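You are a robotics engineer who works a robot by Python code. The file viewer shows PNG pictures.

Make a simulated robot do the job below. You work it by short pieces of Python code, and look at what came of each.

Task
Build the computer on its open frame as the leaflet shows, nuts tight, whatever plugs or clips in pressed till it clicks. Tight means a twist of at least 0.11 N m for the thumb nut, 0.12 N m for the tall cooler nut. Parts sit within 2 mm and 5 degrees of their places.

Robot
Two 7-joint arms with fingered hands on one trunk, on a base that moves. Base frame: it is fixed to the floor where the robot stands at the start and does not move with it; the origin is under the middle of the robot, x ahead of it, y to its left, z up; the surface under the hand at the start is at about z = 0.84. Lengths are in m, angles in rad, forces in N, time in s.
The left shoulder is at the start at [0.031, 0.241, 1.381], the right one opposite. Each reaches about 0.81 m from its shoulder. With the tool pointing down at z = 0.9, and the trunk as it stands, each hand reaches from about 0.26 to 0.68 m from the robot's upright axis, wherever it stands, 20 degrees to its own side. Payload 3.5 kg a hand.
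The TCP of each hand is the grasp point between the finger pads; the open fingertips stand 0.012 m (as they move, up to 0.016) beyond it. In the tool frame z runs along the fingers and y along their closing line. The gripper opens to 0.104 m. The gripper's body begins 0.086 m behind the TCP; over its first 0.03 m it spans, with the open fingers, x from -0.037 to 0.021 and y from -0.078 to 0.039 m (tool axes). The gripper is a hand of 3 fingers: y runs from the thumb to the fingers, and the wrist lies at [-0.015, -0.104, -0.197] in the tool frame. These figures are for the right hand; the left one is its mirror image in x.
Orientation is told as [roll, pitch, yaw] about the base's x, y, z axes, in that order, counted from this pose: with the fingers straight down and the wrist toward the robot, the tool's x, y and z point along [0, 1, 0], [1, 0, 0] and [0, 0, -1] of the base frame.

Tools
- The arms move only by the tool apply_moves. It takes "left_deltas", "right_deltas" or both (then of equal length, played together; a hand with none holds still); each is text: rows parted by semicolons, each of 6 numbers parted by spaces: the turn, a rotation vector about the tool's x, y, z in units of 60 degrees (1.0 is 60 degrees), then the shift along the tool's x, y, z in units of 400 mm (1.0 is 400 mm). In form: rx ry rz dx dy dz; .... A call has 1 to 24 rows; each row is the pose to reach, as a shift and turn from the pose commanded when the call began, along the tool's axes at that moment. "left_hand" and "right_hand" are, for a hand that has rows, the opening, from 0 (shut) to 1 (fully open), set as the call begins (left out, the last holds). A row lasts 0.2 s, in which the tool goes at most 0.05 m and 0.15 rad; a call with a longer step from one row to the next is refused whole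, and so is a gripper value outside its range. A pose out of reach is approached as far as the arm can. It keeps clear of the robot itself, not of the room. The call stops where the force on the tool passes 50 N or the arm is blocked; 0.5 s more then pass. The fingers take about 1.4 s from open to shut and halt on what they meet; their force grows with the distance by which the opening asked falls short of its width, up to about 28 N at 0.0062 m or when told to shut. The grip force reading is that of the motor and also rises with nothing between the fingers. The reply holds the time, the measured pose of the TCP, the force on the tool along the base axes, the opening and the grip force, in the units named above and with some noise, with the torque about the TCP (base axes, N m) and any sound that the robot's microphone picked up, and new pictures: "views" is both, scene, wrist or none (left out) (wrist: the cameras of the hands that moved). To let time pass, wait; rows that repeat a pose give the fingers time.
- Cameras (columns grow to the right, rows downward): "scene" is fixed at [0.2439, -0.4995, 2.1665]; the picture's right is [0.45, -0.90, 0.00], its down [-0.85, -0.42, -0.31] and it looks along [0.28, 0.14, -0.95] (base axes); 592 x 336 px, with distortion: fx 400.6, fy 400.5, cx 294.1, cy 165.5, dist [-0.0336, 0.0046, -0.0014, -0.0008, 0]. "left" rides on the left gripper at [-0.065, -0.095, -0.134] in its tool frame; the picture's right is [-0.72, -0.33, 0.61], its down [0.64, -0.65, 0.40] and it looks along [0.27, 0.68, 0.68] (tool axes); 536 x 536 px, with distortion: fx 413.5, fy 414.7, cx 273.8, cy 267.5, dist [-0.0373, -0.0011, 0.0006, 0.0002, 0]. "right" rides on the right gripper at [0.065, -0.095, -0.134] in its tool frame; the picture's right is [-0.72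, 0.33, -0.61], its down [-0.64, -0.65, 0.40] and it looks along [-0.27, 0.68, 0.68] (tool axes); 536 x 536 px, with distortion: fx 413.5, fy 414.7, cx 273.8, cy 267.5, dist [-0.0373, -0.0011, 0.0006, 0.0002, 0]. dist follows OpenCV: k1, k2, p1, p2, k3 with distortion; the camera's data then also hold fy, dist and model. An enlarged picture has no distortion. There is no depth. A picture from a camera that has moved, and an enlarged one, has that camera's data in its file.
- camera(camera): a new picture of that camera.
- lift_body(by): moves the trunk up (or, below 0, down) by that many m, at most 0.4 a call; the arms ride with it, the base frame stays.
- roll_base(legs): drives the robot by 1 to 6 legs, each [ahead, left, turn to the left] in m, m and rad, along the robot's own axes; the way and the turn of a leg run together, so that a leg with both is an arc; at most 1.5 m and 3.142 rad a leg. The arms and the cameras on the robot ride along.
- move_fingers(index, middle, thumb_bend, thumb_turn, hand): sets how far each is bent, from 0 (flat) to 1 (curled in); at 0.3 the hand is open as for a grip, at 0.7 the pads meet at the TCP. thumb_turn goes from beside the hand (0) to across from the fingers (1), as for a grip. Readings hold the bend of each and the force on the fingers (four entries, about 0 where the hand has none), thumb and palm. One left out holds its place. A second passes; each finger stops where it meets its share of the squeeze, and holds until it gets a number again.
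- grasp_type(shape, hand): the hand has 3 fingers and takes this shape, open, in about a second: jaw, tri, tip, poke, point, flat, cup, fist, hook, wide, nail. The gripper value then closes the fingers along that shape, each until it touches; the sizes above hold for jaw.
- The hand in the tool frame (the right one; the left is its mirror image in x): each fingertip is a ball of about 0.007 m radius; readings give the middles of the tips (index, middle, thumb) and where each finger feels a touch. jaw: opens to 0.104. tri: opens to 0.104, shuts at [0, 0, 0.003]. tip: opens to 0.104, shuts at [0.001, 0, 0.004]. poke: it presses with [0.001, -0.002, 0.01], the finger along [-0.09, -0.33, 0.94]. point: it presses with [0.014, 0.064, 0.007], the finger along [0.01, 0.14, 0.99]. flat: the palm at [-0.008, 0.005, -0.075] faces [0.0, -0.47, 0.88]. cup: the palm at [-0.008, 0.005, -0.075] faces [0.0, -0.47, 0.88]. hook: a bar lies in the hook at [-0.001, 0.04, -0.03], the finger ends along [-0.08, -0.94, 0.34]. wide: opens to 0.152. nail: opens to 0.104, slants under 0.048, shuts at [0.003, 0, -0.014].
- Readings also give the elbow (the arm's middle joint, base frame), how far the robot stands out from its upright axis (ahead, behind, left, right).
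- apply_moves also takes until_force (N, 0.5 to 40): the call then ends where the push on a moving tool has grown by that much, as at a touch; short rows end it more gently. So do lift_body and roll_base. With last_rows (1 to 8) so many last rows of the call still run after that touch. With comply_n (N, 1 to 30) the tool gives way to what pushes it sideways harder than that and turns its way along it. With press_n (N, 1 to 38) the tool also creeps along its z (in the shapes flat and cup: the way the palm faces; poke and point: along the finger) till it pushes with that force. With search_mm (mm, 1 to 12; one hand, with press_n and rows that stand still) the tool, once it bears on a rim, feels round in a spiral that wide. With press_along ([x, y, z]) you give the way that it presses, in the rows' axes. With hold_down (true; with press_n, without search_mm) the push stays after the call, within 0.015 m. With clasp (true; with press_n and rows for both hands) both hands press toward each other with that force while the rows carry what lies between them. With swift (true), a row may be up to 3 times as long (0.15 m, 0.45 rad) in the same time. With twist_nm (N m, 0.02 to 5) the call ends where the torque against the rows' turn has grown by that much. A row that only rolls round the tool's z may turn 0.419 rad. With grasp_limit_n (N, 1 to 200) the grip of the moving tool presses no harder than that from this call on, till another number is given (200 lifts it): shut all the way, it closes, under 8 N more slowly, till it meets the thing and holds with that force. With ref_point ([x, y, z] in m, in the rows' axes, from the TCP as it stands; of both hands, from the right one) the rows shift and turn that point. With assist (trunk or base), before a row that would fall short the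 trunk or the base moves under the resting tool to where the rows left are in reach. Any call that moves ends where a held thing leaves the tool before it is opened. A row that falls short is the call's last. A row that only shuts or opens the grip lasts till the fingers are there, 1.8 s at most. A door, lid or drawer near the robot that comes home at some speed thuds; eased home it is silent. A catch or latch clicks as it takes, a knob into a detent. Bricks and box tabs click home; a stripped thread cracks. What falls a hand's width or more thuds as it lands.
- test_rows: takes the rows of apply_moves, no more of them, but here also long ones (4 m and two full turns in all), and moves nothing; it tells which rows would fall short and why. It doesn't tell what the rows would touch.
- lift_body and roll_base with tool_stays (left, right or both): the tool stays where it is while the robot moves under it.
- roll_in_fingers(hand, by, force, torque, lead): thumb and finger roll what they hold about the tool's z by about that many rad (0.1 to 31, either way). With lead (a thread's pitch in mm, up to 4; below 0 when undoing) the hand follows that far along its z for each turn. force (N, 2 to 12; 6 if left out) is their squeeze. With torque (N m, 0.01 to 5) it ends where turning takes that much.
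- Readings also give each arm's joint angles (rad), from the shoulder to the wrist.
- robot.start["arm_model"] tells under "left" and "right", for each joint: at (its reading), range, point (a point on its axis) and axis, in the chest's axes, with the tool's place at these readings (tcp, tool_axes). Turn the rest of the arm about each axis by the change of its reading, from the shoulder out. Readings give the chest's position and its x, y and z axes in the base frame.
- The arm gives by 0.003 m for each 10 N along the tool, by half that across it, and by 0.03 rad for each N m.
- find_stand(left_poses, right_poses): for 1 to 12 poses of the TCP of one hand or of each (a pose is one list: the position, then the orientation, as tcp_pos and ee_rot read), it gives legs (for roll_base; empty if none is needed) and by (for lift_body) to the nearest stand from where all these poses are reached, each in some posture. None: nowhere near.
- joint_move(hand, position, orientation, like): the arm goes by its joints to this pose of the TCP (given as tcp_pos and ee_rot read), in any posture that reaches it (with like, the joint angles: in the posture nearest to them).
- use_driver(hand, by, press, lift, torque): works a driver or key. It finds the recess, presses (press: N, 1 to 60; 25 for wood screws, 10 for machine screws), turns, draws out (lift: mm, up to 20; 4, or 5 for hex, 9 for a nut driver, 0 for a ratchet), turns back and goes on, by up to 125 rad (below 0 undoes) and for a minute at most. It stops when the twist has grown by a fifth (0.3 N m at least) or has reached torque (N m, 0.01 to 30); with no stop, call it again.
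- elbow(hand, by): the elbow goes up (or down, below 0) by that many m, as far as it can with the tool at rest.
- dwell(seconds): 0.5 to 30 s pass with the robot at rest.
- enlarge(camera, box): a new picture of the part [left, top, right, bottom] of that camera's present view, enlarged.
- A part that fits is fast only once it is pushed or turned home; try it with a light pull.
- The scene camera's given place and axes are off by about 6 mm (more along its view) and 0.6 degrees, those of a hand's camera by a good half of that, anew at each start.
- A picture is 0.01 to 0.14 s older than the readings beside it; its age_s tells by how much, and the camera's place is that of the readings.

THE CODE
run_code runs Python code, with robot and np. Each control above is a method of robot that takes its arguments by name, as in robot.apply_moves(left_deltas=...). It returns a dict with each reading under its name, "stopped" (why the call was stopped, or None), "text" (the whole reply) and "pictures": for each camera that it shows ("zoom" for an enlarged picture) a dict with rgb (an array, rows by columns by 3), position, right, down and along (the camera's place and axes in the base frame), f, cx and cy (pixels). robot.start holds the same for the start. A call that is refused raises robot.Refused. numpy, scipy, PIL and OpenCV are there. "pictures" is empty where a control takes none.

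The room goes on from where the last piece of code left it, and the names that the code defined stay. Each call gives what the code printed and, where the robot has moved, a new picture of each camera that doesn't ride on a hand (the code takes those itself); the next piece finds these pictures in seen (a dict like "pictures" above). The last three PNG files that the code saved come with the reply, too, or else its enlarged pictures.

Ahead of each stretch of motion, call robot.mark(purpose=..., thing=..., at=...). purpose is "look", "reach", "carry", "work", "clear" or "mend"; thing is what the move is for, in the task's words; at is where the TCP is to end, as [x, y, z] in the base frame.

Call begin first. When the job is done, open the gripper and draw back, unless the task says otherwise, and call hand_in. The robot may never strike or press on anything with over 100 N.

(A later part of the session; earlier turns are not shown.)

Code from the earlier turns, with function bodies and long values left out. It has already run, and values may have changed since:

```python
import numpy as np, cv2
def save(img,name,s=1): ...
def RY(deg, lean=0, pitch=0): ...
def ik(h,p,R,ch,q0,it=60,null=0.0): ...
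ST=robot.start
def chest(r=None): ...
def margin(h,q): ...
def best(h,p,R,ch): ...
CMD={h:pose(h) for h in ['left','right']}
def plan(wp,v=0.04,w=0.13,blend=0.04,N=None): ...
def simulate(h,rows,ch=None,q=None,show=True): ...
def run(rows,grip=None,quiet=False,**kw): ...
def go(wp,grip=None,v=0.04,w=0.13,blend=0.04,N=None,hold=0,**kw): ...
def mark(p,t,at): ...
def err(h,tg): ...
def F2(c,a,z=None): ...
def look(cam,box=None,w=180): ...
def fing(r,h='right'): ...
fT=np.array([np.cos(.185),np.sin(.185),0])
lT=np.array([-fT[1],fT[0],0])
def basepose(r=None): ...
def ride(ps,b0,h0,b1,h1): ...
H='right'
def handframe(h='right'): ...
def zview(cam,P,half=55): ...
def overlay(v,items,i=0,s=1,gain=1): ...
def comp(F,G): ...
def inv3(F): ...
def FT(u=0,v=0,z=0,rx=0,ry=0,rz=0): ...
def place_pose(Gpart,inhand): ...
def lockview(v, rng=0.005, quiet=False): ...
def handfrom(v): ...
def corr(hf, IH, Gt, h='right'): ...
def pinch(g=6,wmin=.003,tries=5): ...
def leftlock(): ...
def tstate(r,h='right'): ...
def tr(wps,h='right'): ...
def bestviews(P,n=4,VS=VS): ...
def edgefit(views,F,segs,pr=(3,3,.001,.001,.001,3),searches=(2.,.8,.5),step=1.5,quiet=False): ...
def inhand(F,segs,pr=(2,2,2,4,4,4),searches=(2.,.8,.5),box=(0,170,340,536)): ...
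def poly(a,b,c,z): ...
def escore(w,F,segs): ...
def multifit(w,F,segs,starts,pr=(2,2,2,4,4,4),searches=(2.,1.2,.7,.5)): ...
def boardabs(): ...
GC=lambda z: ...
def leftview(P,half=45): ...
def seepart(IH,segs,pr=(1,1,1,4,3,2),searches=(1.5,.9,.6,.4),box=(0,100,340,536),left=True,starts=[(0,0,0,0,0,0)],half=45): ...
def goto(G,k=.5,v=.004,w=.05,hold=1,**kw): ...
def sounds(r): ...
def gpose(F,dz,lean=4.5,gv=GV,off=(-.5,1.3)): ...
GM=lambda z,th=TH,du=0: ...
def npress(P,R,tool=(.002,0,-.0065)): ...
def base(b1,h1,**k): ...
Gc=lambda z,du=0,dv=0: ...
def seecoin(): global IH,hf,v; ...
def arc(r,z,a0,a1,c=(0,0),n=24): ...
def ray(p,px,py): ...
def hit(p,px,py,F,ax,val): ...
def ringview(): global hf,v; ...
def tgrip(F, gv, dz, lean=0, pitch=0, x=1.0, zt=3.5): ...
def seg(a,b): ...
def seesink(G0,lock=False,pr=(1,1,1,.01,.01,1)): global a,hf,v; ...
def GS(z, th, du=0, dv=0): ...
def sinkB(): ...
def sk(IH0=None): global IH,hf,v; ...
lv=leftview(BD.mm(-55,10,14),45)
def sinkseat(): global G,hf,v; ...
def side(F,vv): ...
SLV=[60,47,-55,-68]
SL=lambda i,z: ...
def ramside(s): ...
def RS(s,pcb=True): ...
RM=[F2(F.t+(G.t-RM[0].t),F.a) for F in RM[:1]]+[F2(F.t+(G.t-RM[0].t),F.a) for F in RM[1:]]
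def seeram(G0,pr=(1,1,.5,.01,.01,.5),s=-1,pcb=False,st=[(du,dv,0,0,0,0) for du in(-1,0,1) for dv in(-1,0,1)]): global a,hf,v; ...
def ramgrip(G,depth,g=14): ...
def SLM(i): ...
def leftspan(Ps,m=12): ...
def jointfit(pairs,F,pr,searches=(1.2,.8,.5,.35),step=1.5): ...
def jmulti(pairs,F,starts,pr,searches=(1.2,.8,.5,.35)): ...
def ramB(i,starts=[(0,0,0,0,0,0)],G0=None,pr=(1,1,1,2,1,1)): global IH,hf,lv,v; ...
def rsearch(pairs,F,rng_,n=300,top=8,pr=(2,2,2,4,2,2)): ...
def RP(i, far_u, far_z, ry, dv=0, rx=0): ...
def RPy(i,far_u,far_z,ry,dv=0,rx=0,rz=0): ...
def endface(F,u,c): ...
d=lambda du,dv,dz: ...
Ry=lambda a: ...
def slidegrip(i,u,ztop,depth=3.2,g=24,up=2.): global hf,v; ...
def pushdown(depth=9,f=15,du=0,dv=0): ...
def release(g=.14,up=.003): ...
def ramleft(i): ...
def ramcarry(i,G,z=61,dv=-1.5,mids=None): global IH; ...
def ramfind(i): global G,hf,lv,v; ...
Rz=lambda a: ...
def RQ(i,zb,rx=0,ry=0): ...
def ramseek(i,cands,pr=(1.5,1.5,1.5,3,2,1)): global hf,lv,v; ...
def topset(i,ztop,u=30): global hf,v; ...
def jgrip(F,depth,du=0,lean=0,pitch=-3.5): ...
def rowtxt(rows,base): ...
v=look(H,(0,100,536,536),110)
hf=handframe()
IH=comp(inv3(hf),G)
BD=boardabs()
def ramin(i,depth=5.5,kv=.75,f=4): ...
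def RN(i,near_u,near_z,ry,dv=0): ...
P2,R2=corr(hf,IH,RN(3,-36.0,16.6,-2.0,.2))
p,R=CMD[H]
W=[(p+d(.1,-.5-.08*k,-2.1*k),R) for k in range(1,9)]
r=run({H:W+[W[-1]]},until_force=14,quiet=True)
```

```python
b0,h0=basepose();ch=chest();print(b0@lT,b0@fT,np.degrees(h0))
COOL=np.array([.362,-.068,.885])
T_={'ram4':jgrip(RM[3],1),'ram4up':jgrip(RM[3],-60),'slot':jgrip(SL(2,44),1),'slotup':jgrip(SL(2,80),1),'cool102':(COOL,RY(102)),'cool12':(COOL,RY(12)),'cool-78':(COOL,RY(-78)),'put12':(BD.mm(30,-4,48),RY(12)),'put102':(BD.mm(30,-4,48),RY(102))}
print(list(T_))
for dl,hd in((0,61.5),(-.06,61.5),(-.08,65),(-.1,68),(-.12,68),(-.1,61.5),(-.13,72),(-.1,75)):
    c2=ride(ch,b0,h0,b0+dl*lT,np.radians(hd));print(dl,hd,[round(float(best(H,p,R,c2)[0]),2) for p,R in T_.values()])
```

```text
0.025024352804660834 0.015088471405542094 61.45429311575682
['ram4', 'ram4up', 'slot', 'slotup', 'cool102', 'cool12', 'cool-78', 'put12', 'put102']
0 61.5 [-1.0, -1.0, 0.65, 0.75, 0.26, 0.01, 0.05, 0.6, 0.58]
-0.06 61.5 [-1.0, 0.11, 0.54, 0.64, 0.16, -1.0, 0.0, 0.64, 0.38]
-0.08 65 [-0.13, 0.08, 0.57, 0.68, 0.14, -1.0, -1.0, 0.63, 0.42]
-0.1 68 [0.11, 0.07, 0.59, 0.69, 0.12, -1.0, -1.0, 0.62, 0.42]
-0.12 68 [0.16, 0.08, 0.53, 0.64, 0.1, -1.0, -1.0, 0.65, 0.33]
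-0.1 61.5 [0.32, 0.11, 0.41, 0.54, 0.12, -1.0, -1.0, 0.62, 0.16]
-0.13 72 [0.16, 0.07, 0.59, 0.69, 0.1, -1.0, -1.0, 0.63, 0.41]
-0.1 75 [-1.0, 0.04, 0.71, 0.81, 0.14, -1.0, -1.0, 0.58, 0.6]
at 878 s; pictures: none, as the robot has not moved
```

```python
b1=b0-.10*lT;h1=np.radians(60.5);c2=ride(ch,b0,h0,b1,h1)
q,e,P_=ik('left',*CMD['left'],c2,np.array(ST['left_joint angles']));print('left',e,margin('left',q),np.round(q,2))
tgt=jgrip(RM[3],-42);pre=ride(tgt,b1,h1,b0,h0);print(pre[0])
p0,R0=CMD[H];p0=p0+[0,0,.004]
wps=[(p0+[0,0,.045],R0),(np.array([.56,-.10,.94]),R0),pre]
CM=CMD[H];CMD[H]=(p0,R0);rows=plan({H:wps},.045,.14,.04);CMD[H]=CM;q=simulate(H,rows[H]);tr(rows[H])
_=simulate(H,[jgrip(RM[3],z) for z in(-30,-13,1,-20,-55)],ch=c2,q=q)
```

```text
left 3.0020027617928924e-05 0.39660531014036526 [ 1.43  0.13 -0.56  0.93  1.47 -1.61 -0.85]
[ 0.4519 -0.3679  0.9239]
right rows 17 err 0.0001 margin 0.00 clear 0.103 ram row 16 elbow [ 0.2746 -0.3314  1.2104] q [-1.15  0.48  1.19  1.02  1.92 -1.72 -2.33]
every row is in reach
right rows 5 err 0.0000 margin 0.00 clear 0.060 ram row 2 elbow [ 0.2814 -0.4347  1.2111] q [-1.15  0.46  1.25  1.05  1.89 -1.76 -2.3 ]
at 878 s; pictures: scene
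```

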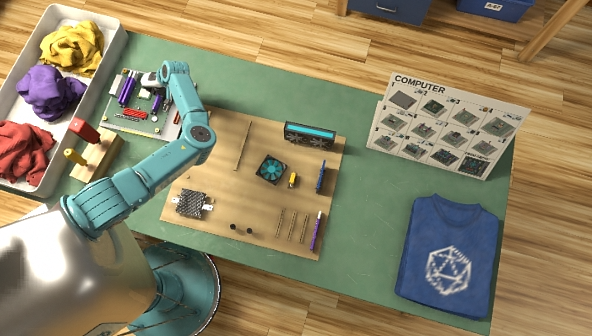

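```python
mark('clear','RAM stick',CMD[H][0]+[0,0,.04]);r=release(.15)
mark('reach','RAM stick',jgrip(RM[3],1)[0])
r=go({H:wps},v=.045,w=.14,blend=.04);print(sounds(r))
if not r['stopped']:
    r=base(b1,h1,tool_stays='left');print(sounds(r))
    G=seeram(RM[3],st=[(du,dv,0,0,0,0) for du in(-2,0,2) for dv in(-2,-1,0,1,2)])
```

```text
t 878.2 None yaw 97.8 T [0.01, 0.01, -0.01] F [0.6, 1.6, 0.4] w 0.0053 [0.9, 0.5, 0.0, 0.0, 0.2, 0.1] [[4.0, 1.6, 3.8], [-11.9, 3.4, 3.7], None] {}
t 882.2 stopped None {}
  right [ 0.4536 -0.3687  0.9239] [ -0.4  -3.6 103.1] F [-0.3, 0.5, 0.2] T [-0.04, 0.01, 0.03] w 0.0169 g 0.0 el [0.2708, -0.3229, 1.1885]
[]
t 884.9 stopped None {}
  left [0.2841 0.4422 1.2391] [ -0.3 -14.1 -26.9] F [-0.4, -0.2, 0.5] T [-0.01, 0.01, 0.01] w 0.097 g 0.1 el [-0.0284, 0.3621, 1.2718]
  right [ 0.4664 -0.4732  0.9233] [ -0.2  -3.6 102.1] F [0.1, 0.8, -0.8] T [0.02, 0.0, 0.03] w 0.0169 g 0.2 el [0.2901, -0.424, 1.1863]
base [ 0.0282 -0.0692  0.    ] 60.393824902577876
[]
  scores [266, 260, 256, 251, 231, 226, 221, 219, 139, 137, 107, 106, 106, 100, 90]
F3 t=[ 466.26 -472.19  878.25] rpy=[-0.   -0.   12.23] 
 hand in stick frame F3 t=[-0.04 -0.91 46.04] rpy=[-0.17 -3.52 89.83]
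at 885 s; pictures: scene, a.png
```

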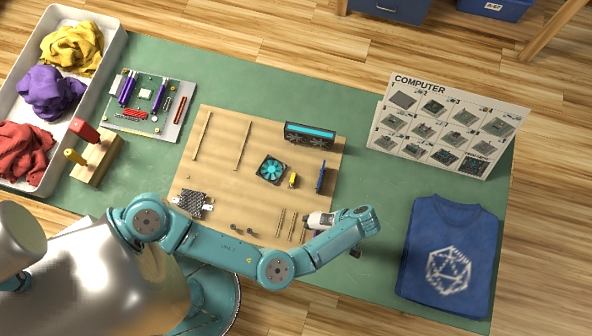

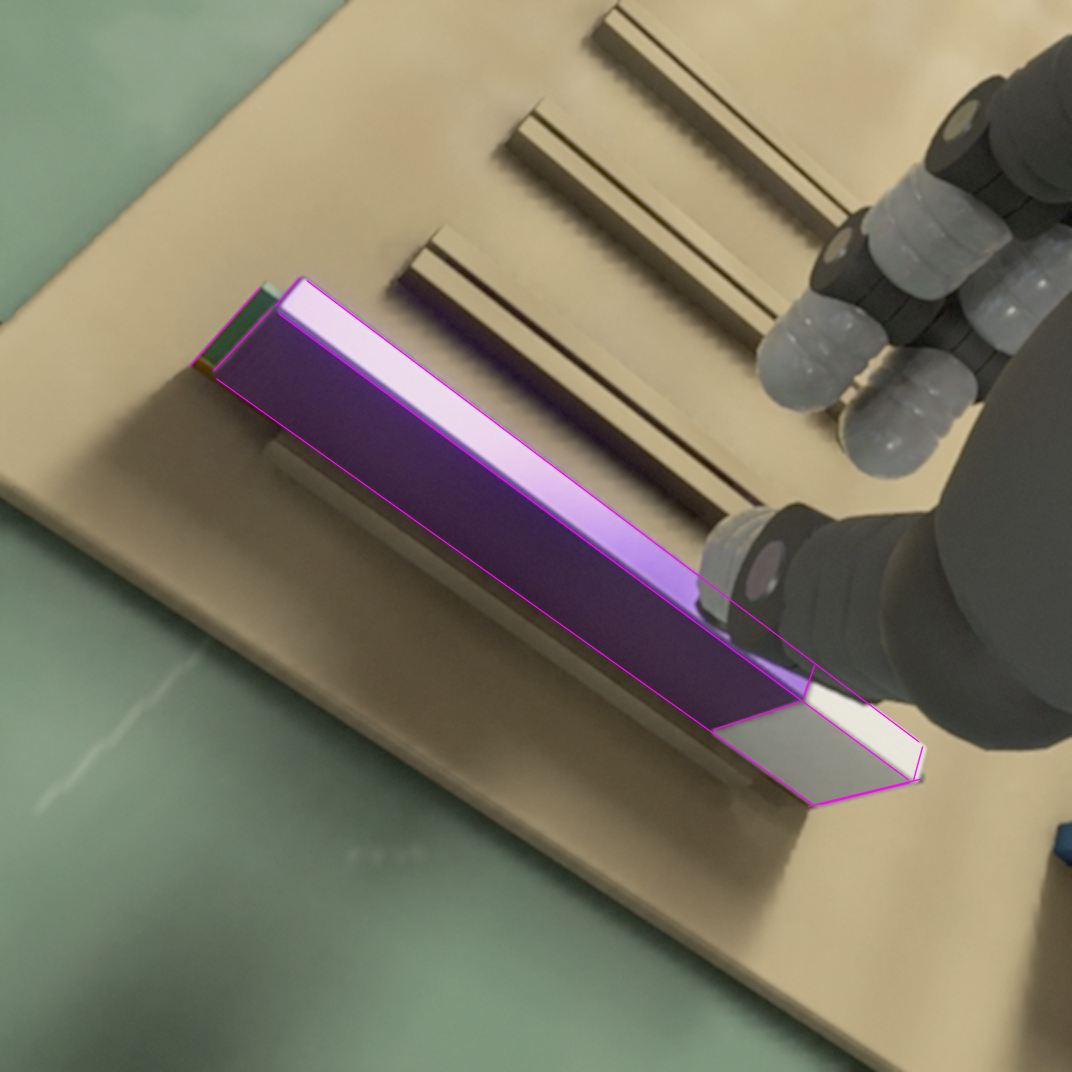

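```python
p,R=CMD[H];h_=comp(inv3(G),hf).t*1e3;dd=G.R@(np.array([-.7,1.0,3-1.8])-h_)/1e3
r=go({H:[(p+dd*[1,1,.6],R),(p+dd,R)]},v=.015,blend=.005,hold=1,quiet=True);tstate(r)
G=seeram(G,pr=(1,1,1,.01,.01,.5),st=[(0,0,0,0,0,0),(0,.5,-1,0,0,0),(0,-.5,1,0,0,0),(0,1,0,0,0,0),(0,-1,0,0,0,0)])
```

```text
t 886.1 None yaw 101.9 T [-0.02, 0.01, 0.0] F [0.7, 0.1, -0.5] w 0.0169 [0.0, 0.0, 0.1, 0.1, 0.0, 0.0] [] {}
  scores [194, 188, 162, 160, 109]
F3 t=[ 465.32 -472.4   877.86] rpy=[-0.   -0.   12.12] 
 hand in stick frame F3 t=[-0.82  0.9  -0.58] rpy=[-0.09 -3.62 89.82]
at 886 s; pictures: scene, a.png
```

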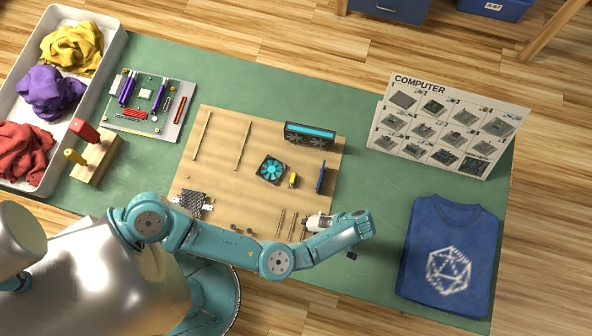

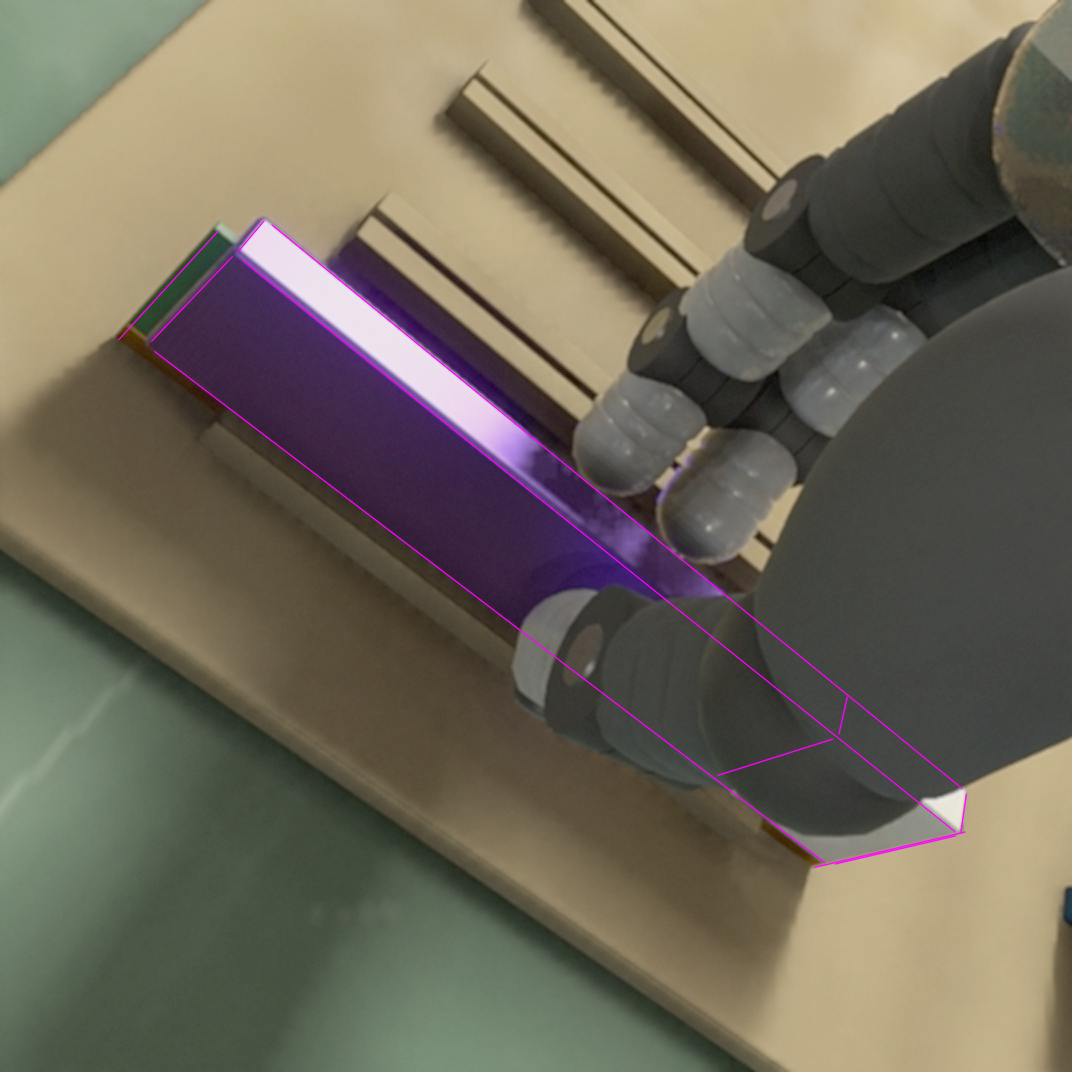

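```python
p,R=CMD[H];r=run({H:[(p+[0,0,.0027],R)]*2},quiet=True);print(comp(inv3(G),handframe()))
r,ok=pinch(14,.0005);G=seeram(G,pr=(1,1,.5,2,1,1),st=[(0,0,0,0,0,0),(0,.7,0,0,0,0),(0,-.7,0,0,0,0)])
```

```text
F3 t=[-0.89  0.06  2.33] rpy=[-0.15 -3.53 89.95]
t 888.3 stopped None {}
  right [ 0.4644 -0.4728  0.8789] [ -0.1  -3.6 102.1] F [0.2, 0.8, -0.1] T [-0.02, 0.01, 0.0] w 0.0029 g 14.2 el [0.3047, -0.4146, 1.166]
    [0.7, 0.7, 0.68, 1.0] [[0.0054, 0.0068, 0.0043], [-0.0102, 0.0068, 0.0046], [0.0, -0.0101, 0.002]] [8.3, 4.8, 0.0, 0.0, 13.2, 0.0] [[0.0047, 0.0027, 0.0029], [-0.0102, 0.0026, 0.0039], [0.0005, -0.0054, 0.0028]]
  scores [212, 212, 146]
F3 t=[ 465.53 -472.15  878.81] rpy=[-1.64 -0.17 11.78] 
 hand in stick frame F3 t=[-1.21 -0.16  1.18] rpy=[ 0.02 -5.18 90.28]
at 888 s; pictures: scene, a.png
```

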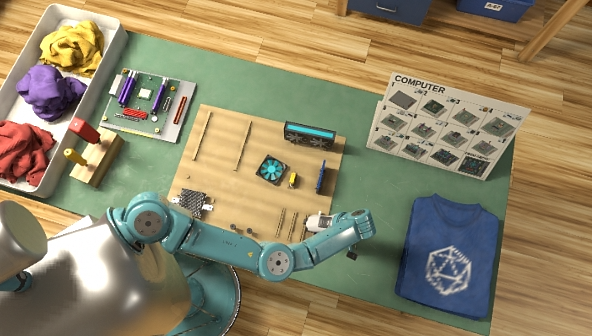

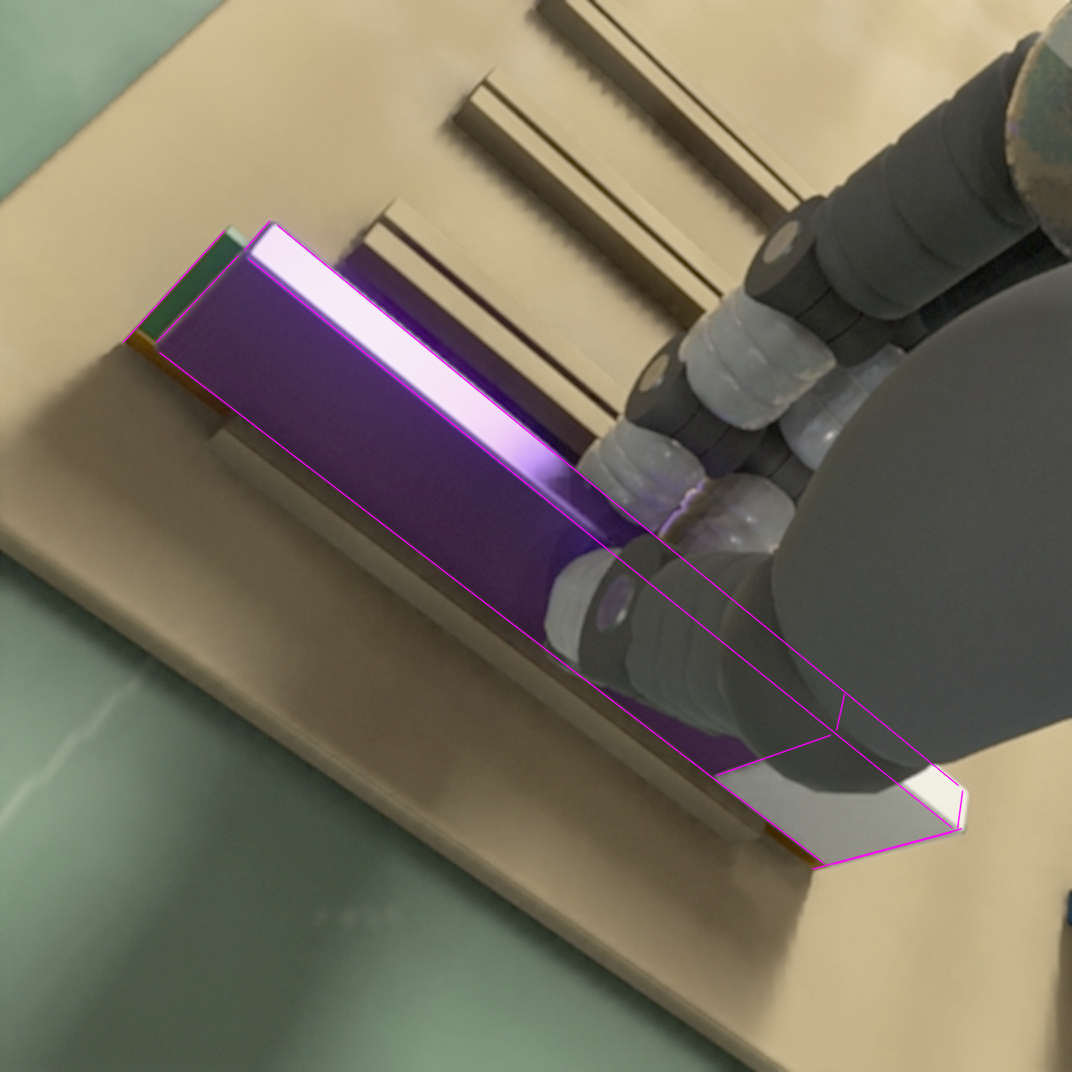

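```python
IH=comp(inv3(hf),F2(G.t,12.1));p0,R0=CMD[H];P,R=place_pose(comp(SL(2,62),FT(0,1.5,0)),IH);mark('carry','RAM stick',place_pose(SL(2,43),IH)[0])
wps=[(p0+[0,0,.05],R0),(np.array([.56,-.25,.95]),R0),(P+[0,0,.035],R),(P,R)]
rows=plan({H:wps},.04,.13,.03);q=simulate(H,rows[H]);tr(rows[H][:24]);print([np.round(BD.inv(p)*1e3).tolist() for p,_ in rows[H][-5:]])
```

```text
right rows 22 err 0.0001 margin 0.11 clear 0.082 ram row 0 elbow [ 0.4969 -0.072   1.133 ] q [ 0.76  0.61 -0.25  0.92  1.22 -1.19 -1.03]
every row is in reach
[[-8.0, -139.0, 96.0], [8.0, -103.0, 97.0], [23.0, -67.0, 96.0], [29.0, -54.0, 77.0], [29.0, -54.0, 63.0]]
at 888 s; pictures: scene
```

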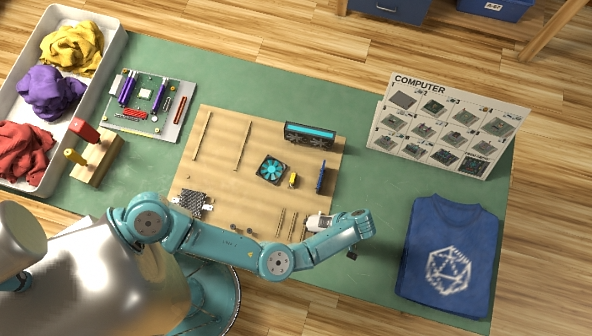

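```python
r=go({H:wps},v=.04,w=.13,blend=.03,hold=1);fing(r);print(sounds(r),r['right_joint angles']);err(H,CMD[H])
BD=boardabs();leftlock();ramfind(2)
```

```text
t 893.2 stopped None {}
  right [0.6513 0.2423 0.928 ] [ -0.4  -3.4 102.6] F [-0.4, -0.1, -0.1] T [0.01, 0.0, 0.04] w 0.0024 g 14.1 el [0.4934, -0.0685, 1.1316]
    [0.7, 0.7, 0.68, 1.0] [[0.0054, 0.0068, 0.0043], [-0.0102, 0.0068, 0.0046], [-0.0013, -0.0103, 0.0032]] [8.1, 4.6, 0.0, 0.0, 12.7, 0.0] [[0.0051, 0.0021, 0.0031], [-0.0115, 0.0021, 0.0036], [0.0002, -0.0051, 0.0035]]
[] [0.754, 0.593, -0.22, 0.929, 1.18, -1.203, -1.03]
  err right [ 0.8  1.4  1.3 -1.9 -4.  -0.6]
  left says F3 t=[-0.25 -0.44 -0.23] rpy=[-0.04  0.04  0.15] 15
 lock left n 14 / 15 med 0.050 board off [ 0.3 -0.2 -0.6] -0.03
 lock right n 3 / 3 med 0.045 board off [ 1.  1. -2.] -0.06
  search [591, 591, 590, 589, 586] 48s
 lock right n 3 / 3 med 0.045 board off [ 1.  1. -2.] -0.06
  scores [532]
  in hand F3 t=[-1.35 -1.5  -1.04] rpy=[ -4.45   0.39 -90.72] 
  on board F3 t=[ 29.56 -54.09  64.93] rpy=[-1.14  0.1  -0.85]
  bottom ends [[-37.2, 1.2, 31.7], [96.2, -0.7, 31.4]]
at 893 s; pictures: scene, a.png
```

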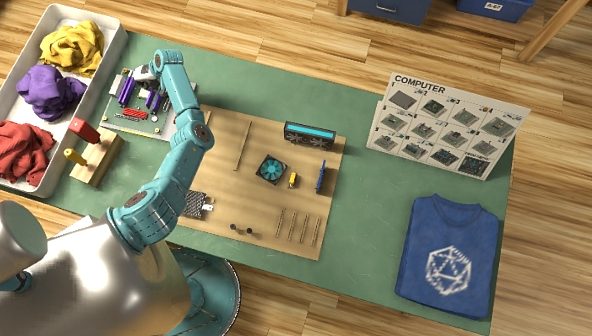

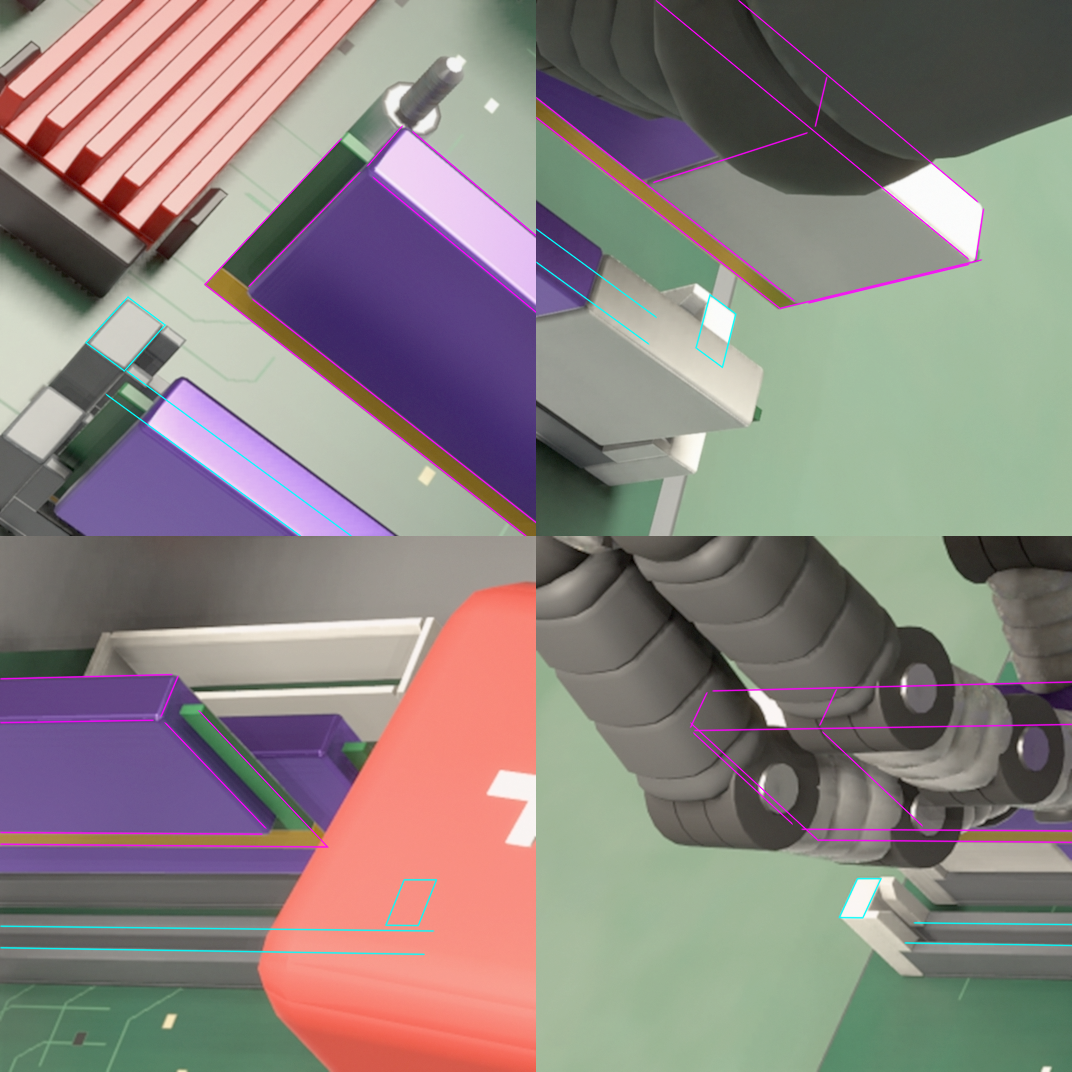

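```python
r=goto(RN(2,-35.9,17.4,-2.0),k=.3,v=.005,w=.025,hold=2);err(H,CMD[H]);G=ramB(2)
```

```text
lag [0.8 1.4 1.3]
  t 894.4 None yaw 103.5 T [-0.02, 0.0, 0.01] F [-0.5, 0.0, -1.2] w 0.0024 [8.2, 4.7, 0.1, 0.0, 12.8, 0.0] [[5.7, 1.7, 2.1], [-11.1, 1.9, 3.9], [-0.1, -5.1, 2.9]] {}
  err right [ 0.4 -0.8  1.  -3.2 -1.2 -2.5]
 lock right n 3 / 3 med 0.037 board off [ 1.5  1.7 -1.3] -0.06
  scores [490]
  in hand F3 t=[-1.39 -1.47 -1.12] rpy=[ -4.25   0.35 -90.66] 
  on board F3 t=[ 29.87 -56.74  52.47] rpy=[ 0.2  -1.9  -0.07]
  bottom ends [[-35.7, -1.5, 16.9], [97.6, -1.7, 21.3]]
at 894 s; pictures: scene, a.png
```

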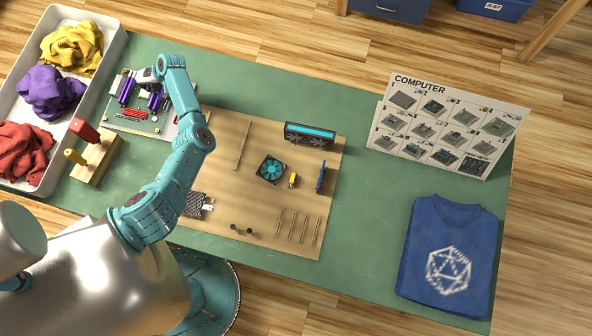

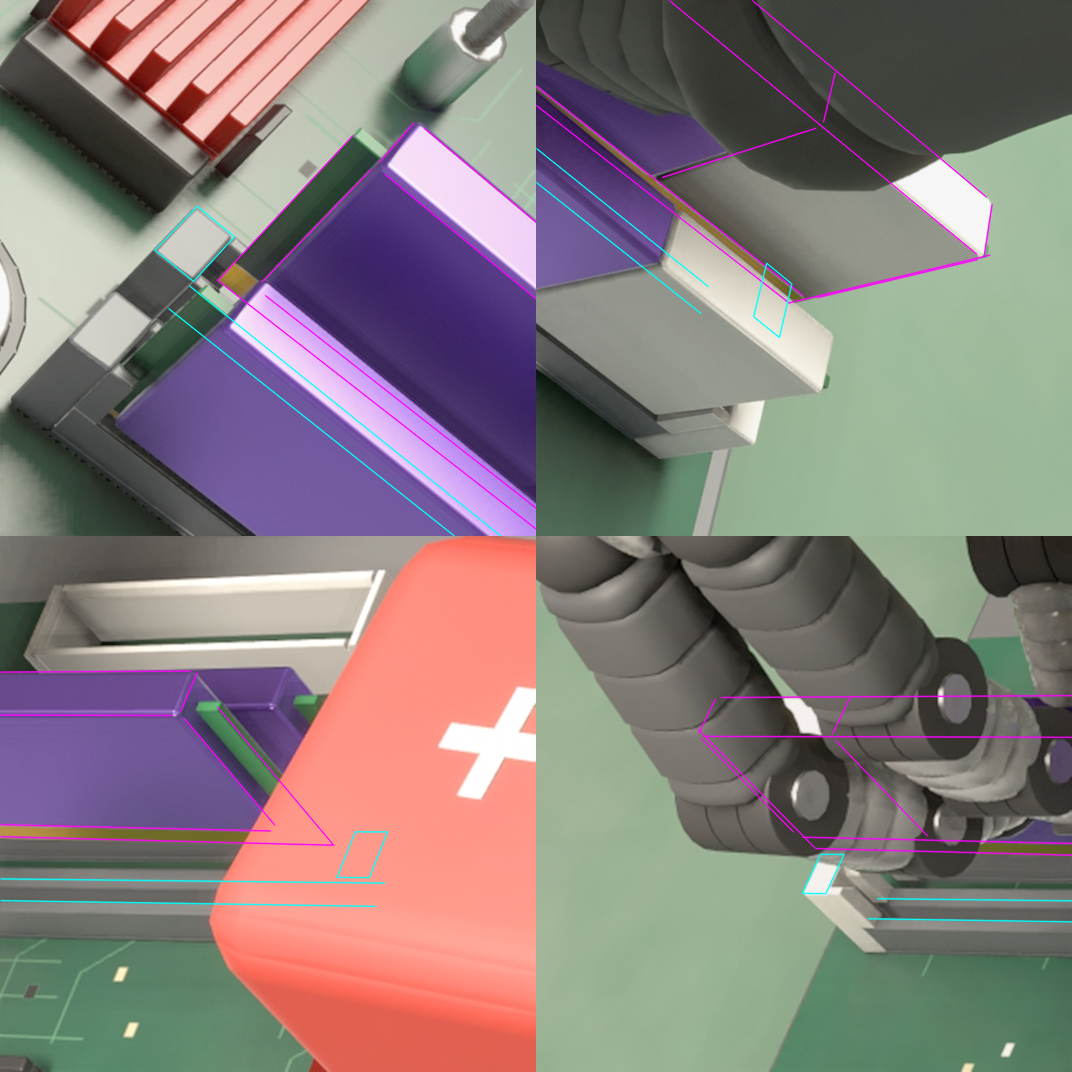

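```python
p,R=CMD[H];r=run({H:[(p+d(-.3,1.15,0),R),(p+d(-.3,1.15,-1.5),R),(p+d(-.3,1.15,-3),R),(p+d(-.3,1.15,-3),R)]},until_force=3,quiet=True);tstate(r);G=ramB(2,starts=[(0,0,0,0,ry,0) for ry in(0,1.2,2.4)])
```

```text
t 895.4 None yaw 103.4 T [-0.02, -0.02, -0.02] F [0.1, -0.8, -0.5] w 0.0016 [8.1, 4.8, 0.0, 0.0, 12.6, 0.0] [[5.8, 2.3, 3.5], [-11.7, 1.7, 3.7], [-0.3, -4.8, 3.0]] {}
 lock right n 2 / 2 med 0.081 board off [ 0.   0.8 -0.7] -0.09
  scores [419, 369, 367]
  in hand F3 t=[-1.54 -1.18 -1.1 ] rpy=[ -4.2    1.29 -90.09] 
  on board F3 t=[ 29.47 -55.65  49.4 ] rpy=[ 0.23 -0.79  0.52]
  bottom ends [[-36.7, -1.1, 15.1], [96.6, 0.1, 16.9]]
at 895 s; pictures: scene, a.png
```

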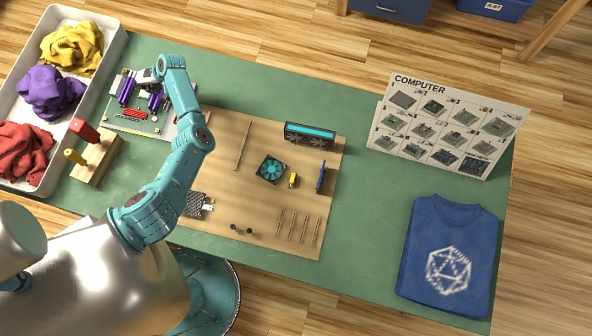

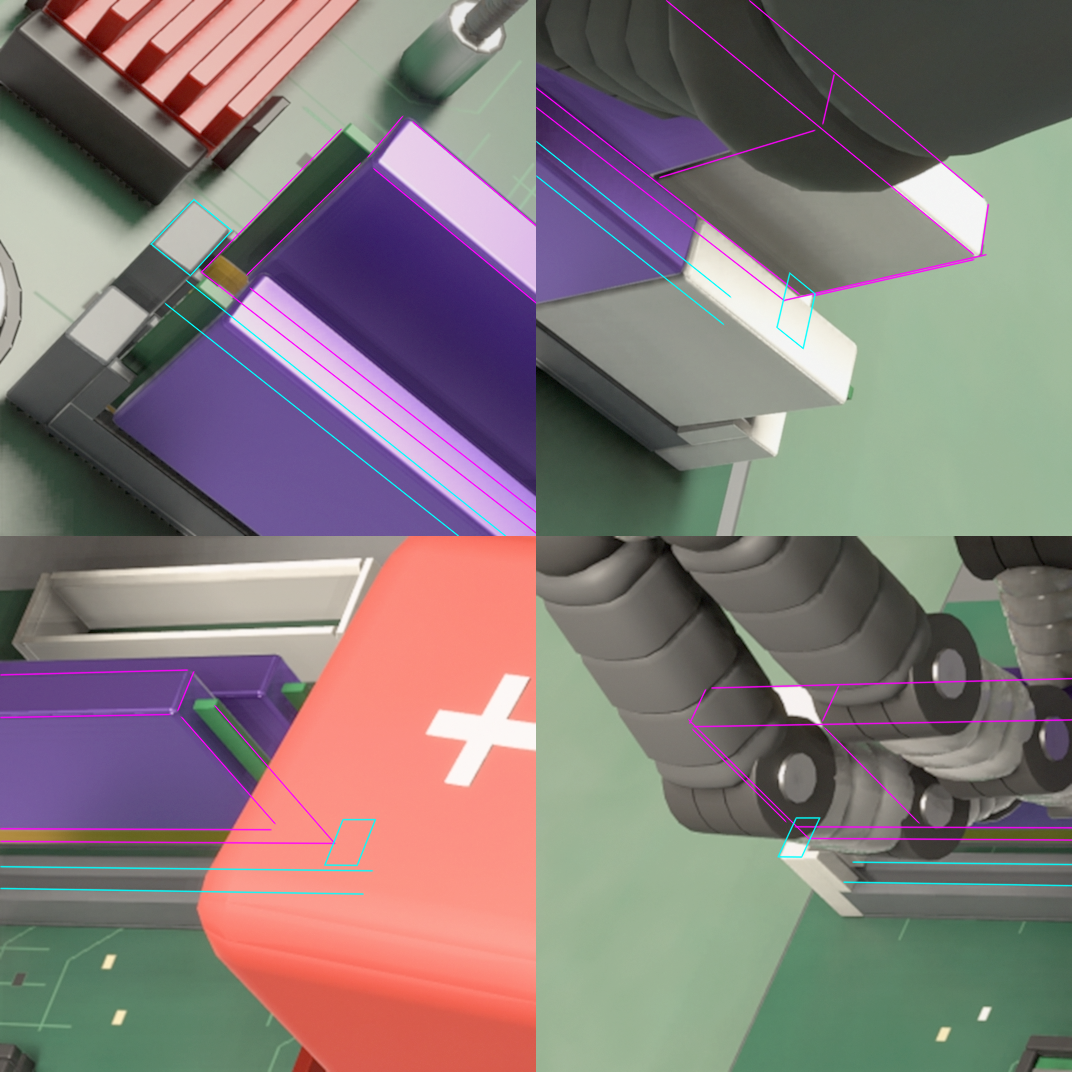

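```python
p,R=CMD[H];Rn=Rz(-.5)@R
r=run({H:[(p+d(-.1,.25,-1.6*k),Rn) for k in(1,2,3,4,4)]},until_force=7,quiet=True);tstate(r);fing(r);G=ramB(2,starts=[(0,0,0,0,ry,-.4) for ry in(0,1.2,2.4)]);print(comp(inv3(BD),hf))
```

```text
t 897.0 stopped in row 5 (right hand): the force on the tool changed by as much as was asked; the commanded pose now lies on the row's line, as far along as the tool got yaw 103.0 T [-0.02, 0.01, -0.02] F [-1.5, 0.2, 0.6] w 0.0014 [8.1, 5.1, 0.0, 0.0, 13.3, 0.0] [[6.0, 2.1, 3.5], [-10.9, 1.5, 3.3], [-0.2, -4.4, 2.7]] {}
    [0.7, 0.7, 0.68, 1.0] [[0.0057, 0.0077, 0.0042], [-0.0102, 0.0068, 0.0046], [-0.0013, -0.0103, 0.0032]] [8.1, 5.1, 0.0, 0.0, 13.3, 0.0] [[0.006, 0.0021, 0.0035], [-0.0109, 0.0015, 0.0033], [-0.0002, -0.0044, 0.0027]]
 lock right n 3 / 3 med 0.053 board off [ 0.8  0.9 -1. ] -0.03
  scores [363, 322, 303]
  in hand F3 t=[-1.1  -1.25 -1.86] rpy=[ -4.4   1.3 -90.2] 
  on board F3 t=[ 29.87 -55.3   46.75] rpy=[ 0.03 -0.82 -0.01]
  bottom ends [[-36.3, -0.3, 12.4], [97.0, -0.3, 14.3]]
F3 t=[ 28.55 -54.35  48.64] rpy=[-2.14 -4.42 90.25]
at 897 s; pictures: scene, a.png
```

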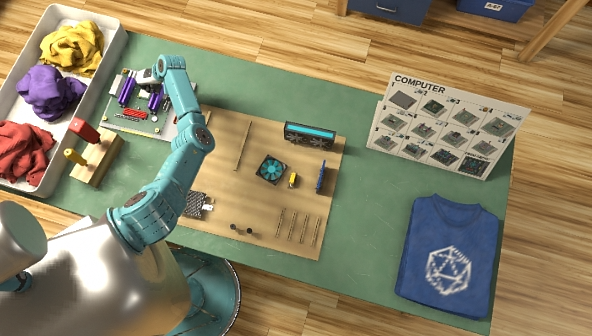

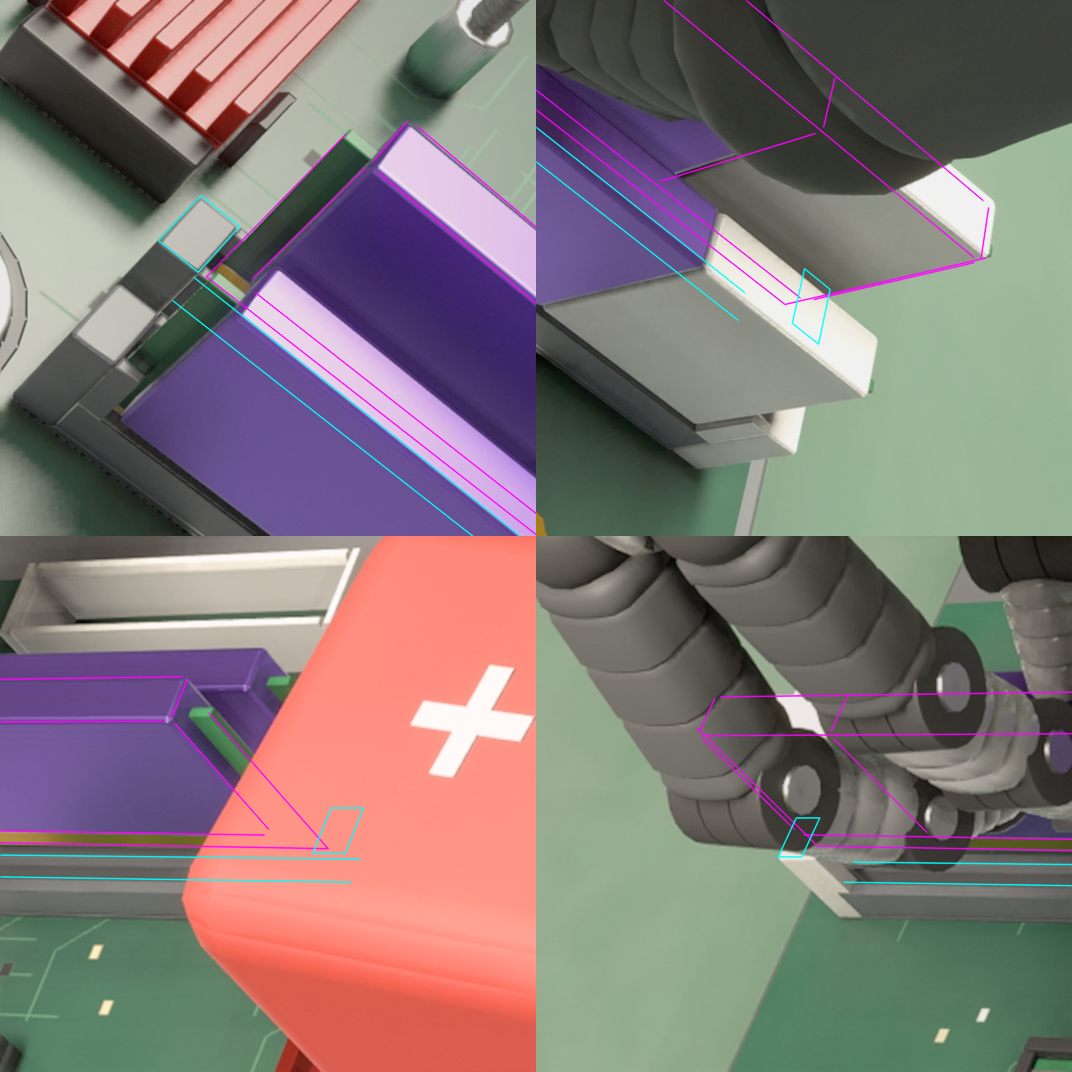

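```python
def RS2(s):
    L=RS(s)
    return [x for x in L if x[:,2].min()>-20]+[seg((e*63.6,s*3.3,-1),(e*63.6,s*3.3,-17)) for e in(-1,1)]+[seg((38.3,s*3.5,-1),(38.3,s*3.5,-17)),seg((-66.67,s*.7,-2.3),(-66.67,s*.7,-30))]
R_=[]
for zb in(12.5,13.5,14.5):
    for ry in(-1.8,-.8,0):
        G_=jointfit([(v,RS2(-1)),(lv,RS(1))],RQ(2,zb,0,ry),(1.5,1.5,1.5,3,2,1),(1.2,.8,.4,.3),step=2);R_.append((escore(v,G_,RS2(-1))+escore(lv,G_,RS(1)),G_))
R_.sort(key=lambda a:-a[0])
for s_,G_ in R_[:4]:
    B=comp(inv3(BD),G_);print(round(s_),B,[np.round(B.mm(u,0,-33.4)*1e3-[0,SLV[2],0],1).tolist() for u in(-66.67,66.67)])
G=R_[0][1]
a=zview(H,BD.mm(29,-66,36),40);b=zview('left',BD.mm(95,-55,16),9);c=zview('left',BD.mm(29,-63,40),14)
save(np.hstack([overlay(a,[],gain=1.4),overlay(b,[],gain=1.4),overlay(c,[],gain=1.4)]),'a.png')
```

```text
361 F3 t=[ 29.82 -55.22  46.91] rpy=[ 0.37 -1.37  0.18] [[-36.0, -0.2, 11.9], [97.3, 0.2, 15.1]]
360 F3 t=[ 29.81 -55.22  46.92] rpy=[ 0.38 -1.38  0.18] [[-36.0, -0.2, 11.9], [97.3, 0.2, 15.1]]
356 F3 t=[ 29.86 -55.16  46.85] rpy=[ 0.2  -1.26  0.27] [[-36.1, -0.4, 12.0], [97.2, 0.3, 14.9]]
325 F3 t=[ 29.9  -54.99  47.17] rpy=[ 0.16 -0.98  0.07] [[-36.2, 0.0, 12.6], [97.1, 0.2, 14.9]]
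at 897 s; pictures: a.png
```

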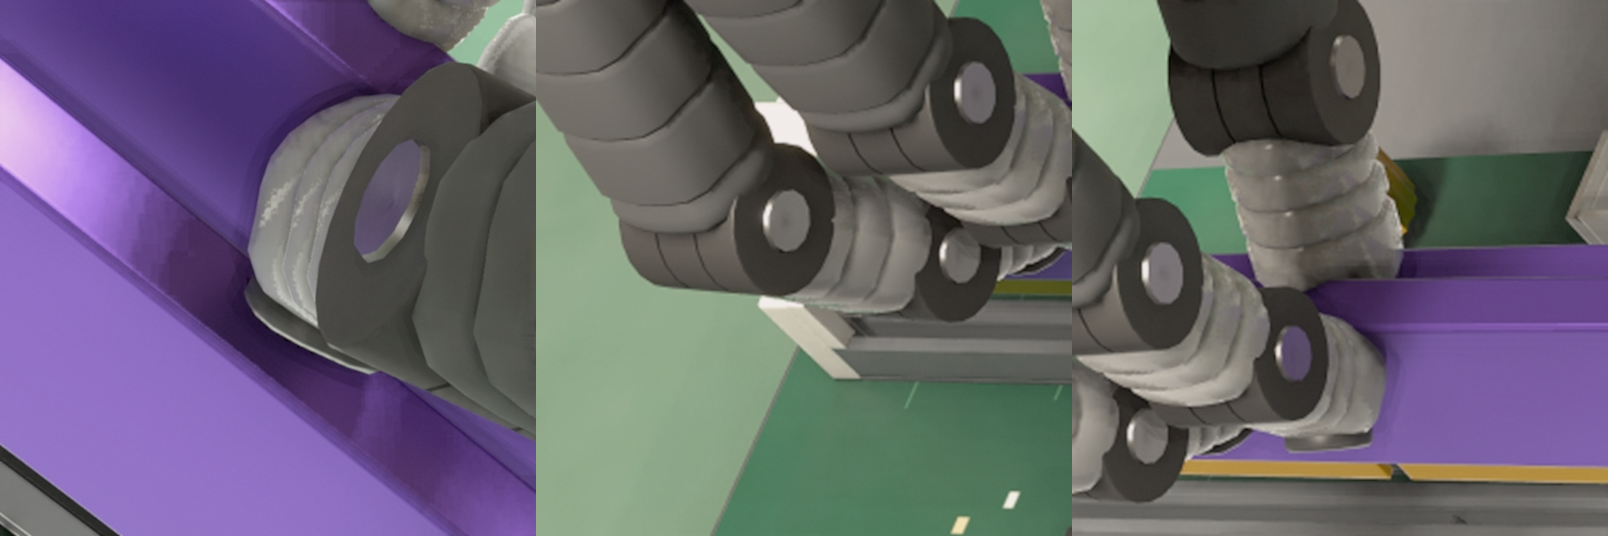

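```python
IH=comp(inv3(hf),G)
W=[corr(hf,IH,RN(2,u,z,ry,0)) for u,z,ry in((-37.3,12.1,-1.4),(-37.4,12.0,-1.3),(-37.4,11.6,-.8),(-37.3,11,-.3),(-37.2,10.2,0),(-37.2,9.8,0))]
r=run({H:W},until_force=8,quiet=True);tstate(r);fing(r)
def ramseek2(i,cands):
    global v,hf,lv,IH
    v=lockview(look(H,(0,0,536,536),130));hf=handfrom(v);lv=leftspan([SL(i,42).mm(u,0,z) for u in(-70,72) for z in(8,-45)]);R_=[]
    for c in cands:
        G_=jointfit([(v,RS2(-1)),(lv,RS(1))],RQ(i,*c),(1.5,1.5,1.5,3,2,1),(1.4,.8,.4,.3),step=2.5);R_.append((escore(v,G_,RS2(-1))+escore(lv,G_,RS(1)),G_))
    R_.sort(key=lambda a:-a[0])
    for s_,G_ in R_[:3]:
        B=comp(inv3(BD),G_);print(round(s_),B,[np.round(B.mm(u,0,-33.4)*1e3-[0,SLV[i],0],1).tolist() for u in(-66.67,66.67)])
    G=R_[0][1];IH=comp(inv3(hf),G);print(' in hand',IH,' hand',comp(inv3(BD),hf));o=[]
    for cam,w,s,hh in((H,v,-1,(60,60)),('left',lv,1,(22,22))):
        for u,h_ in zip((-62,62) if cam==H else (-45,20),hh):
            z=zview(cam,G.mm(u,0,-18),h_);z.pos0,z.R0,z.d=(w.pos0,w.R0,w.d);o.append(overlay(z,[(G,RS2(s) if cam==H else RS(s))],gain=1.5))
    save(np.vstack([np.hstack(o[:2]),np.hstack(o[2:])]),'a.png');return G
G=ramseek2(2,[(zb,0,ry) for zb in(9.5,11,12.5) for ry in(-2.5,-1.2,0)])
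```

```text
t 898.5 None yaw 102.8 T [-0.09, -0.03, 0.01] F [0.4, -0.3, 7.7] w 0.0016 [8.0, 5.5, 0.1, 0.0, 21.0, 0.1] [[5.8, 2.1, 4.3], [-11.2, 1.7, 3.2], [0.5, -8.1, 6.5]] {}
    [0.7, 0.7, 0.68, 1.0] [[0.0057, 0.0077, 0.0042], [-0.0102, 0.0068, 0.0046], [-0.0013, -0.0103, 0.0032]] [8.0, 5.5, 0.1, 0.0, 21.0, 0.1] [[0.0058, 0.0021, 0.0043], [-0.0112, 0.0017, 0.0032], [0.0005, -0.0081, 0.0065]]
 lock right n 2 / 2 med 0.049 board off [-0.7 -0.1 -1.3] -0.06
386 F3 t=[ 30.06 -54.16  46.39] rpy=[-0.88 -0.81  0.08] [[-36.1, 0.2, 12.1], [97.2, 0.4, 13.9]]
379 F3 t=[ 30.04 -54.17  46.4 ] rpy=[-0.85 -0.81  0.09] [[-36.2, 0.2, 12.1], [97.2, 0.4, 13.9]]
343 F3 t=[ 29.35 -54.24  46.5 ] rpy=[-0.56 -1.1  -0.16] [[-36.7, 0.6, 11.8], [96.6, 0.2, 14.4]]
 in hand F3 t=[-1.19 -1.2  -1.31] rpy=[ -5.03   0.07 -89.92]  hand F3 t=[ 28.84 -53.07  47.76] rpy=[-0.88 -4.15 90.06]
at 898 s; pictures: scene, a.png
```

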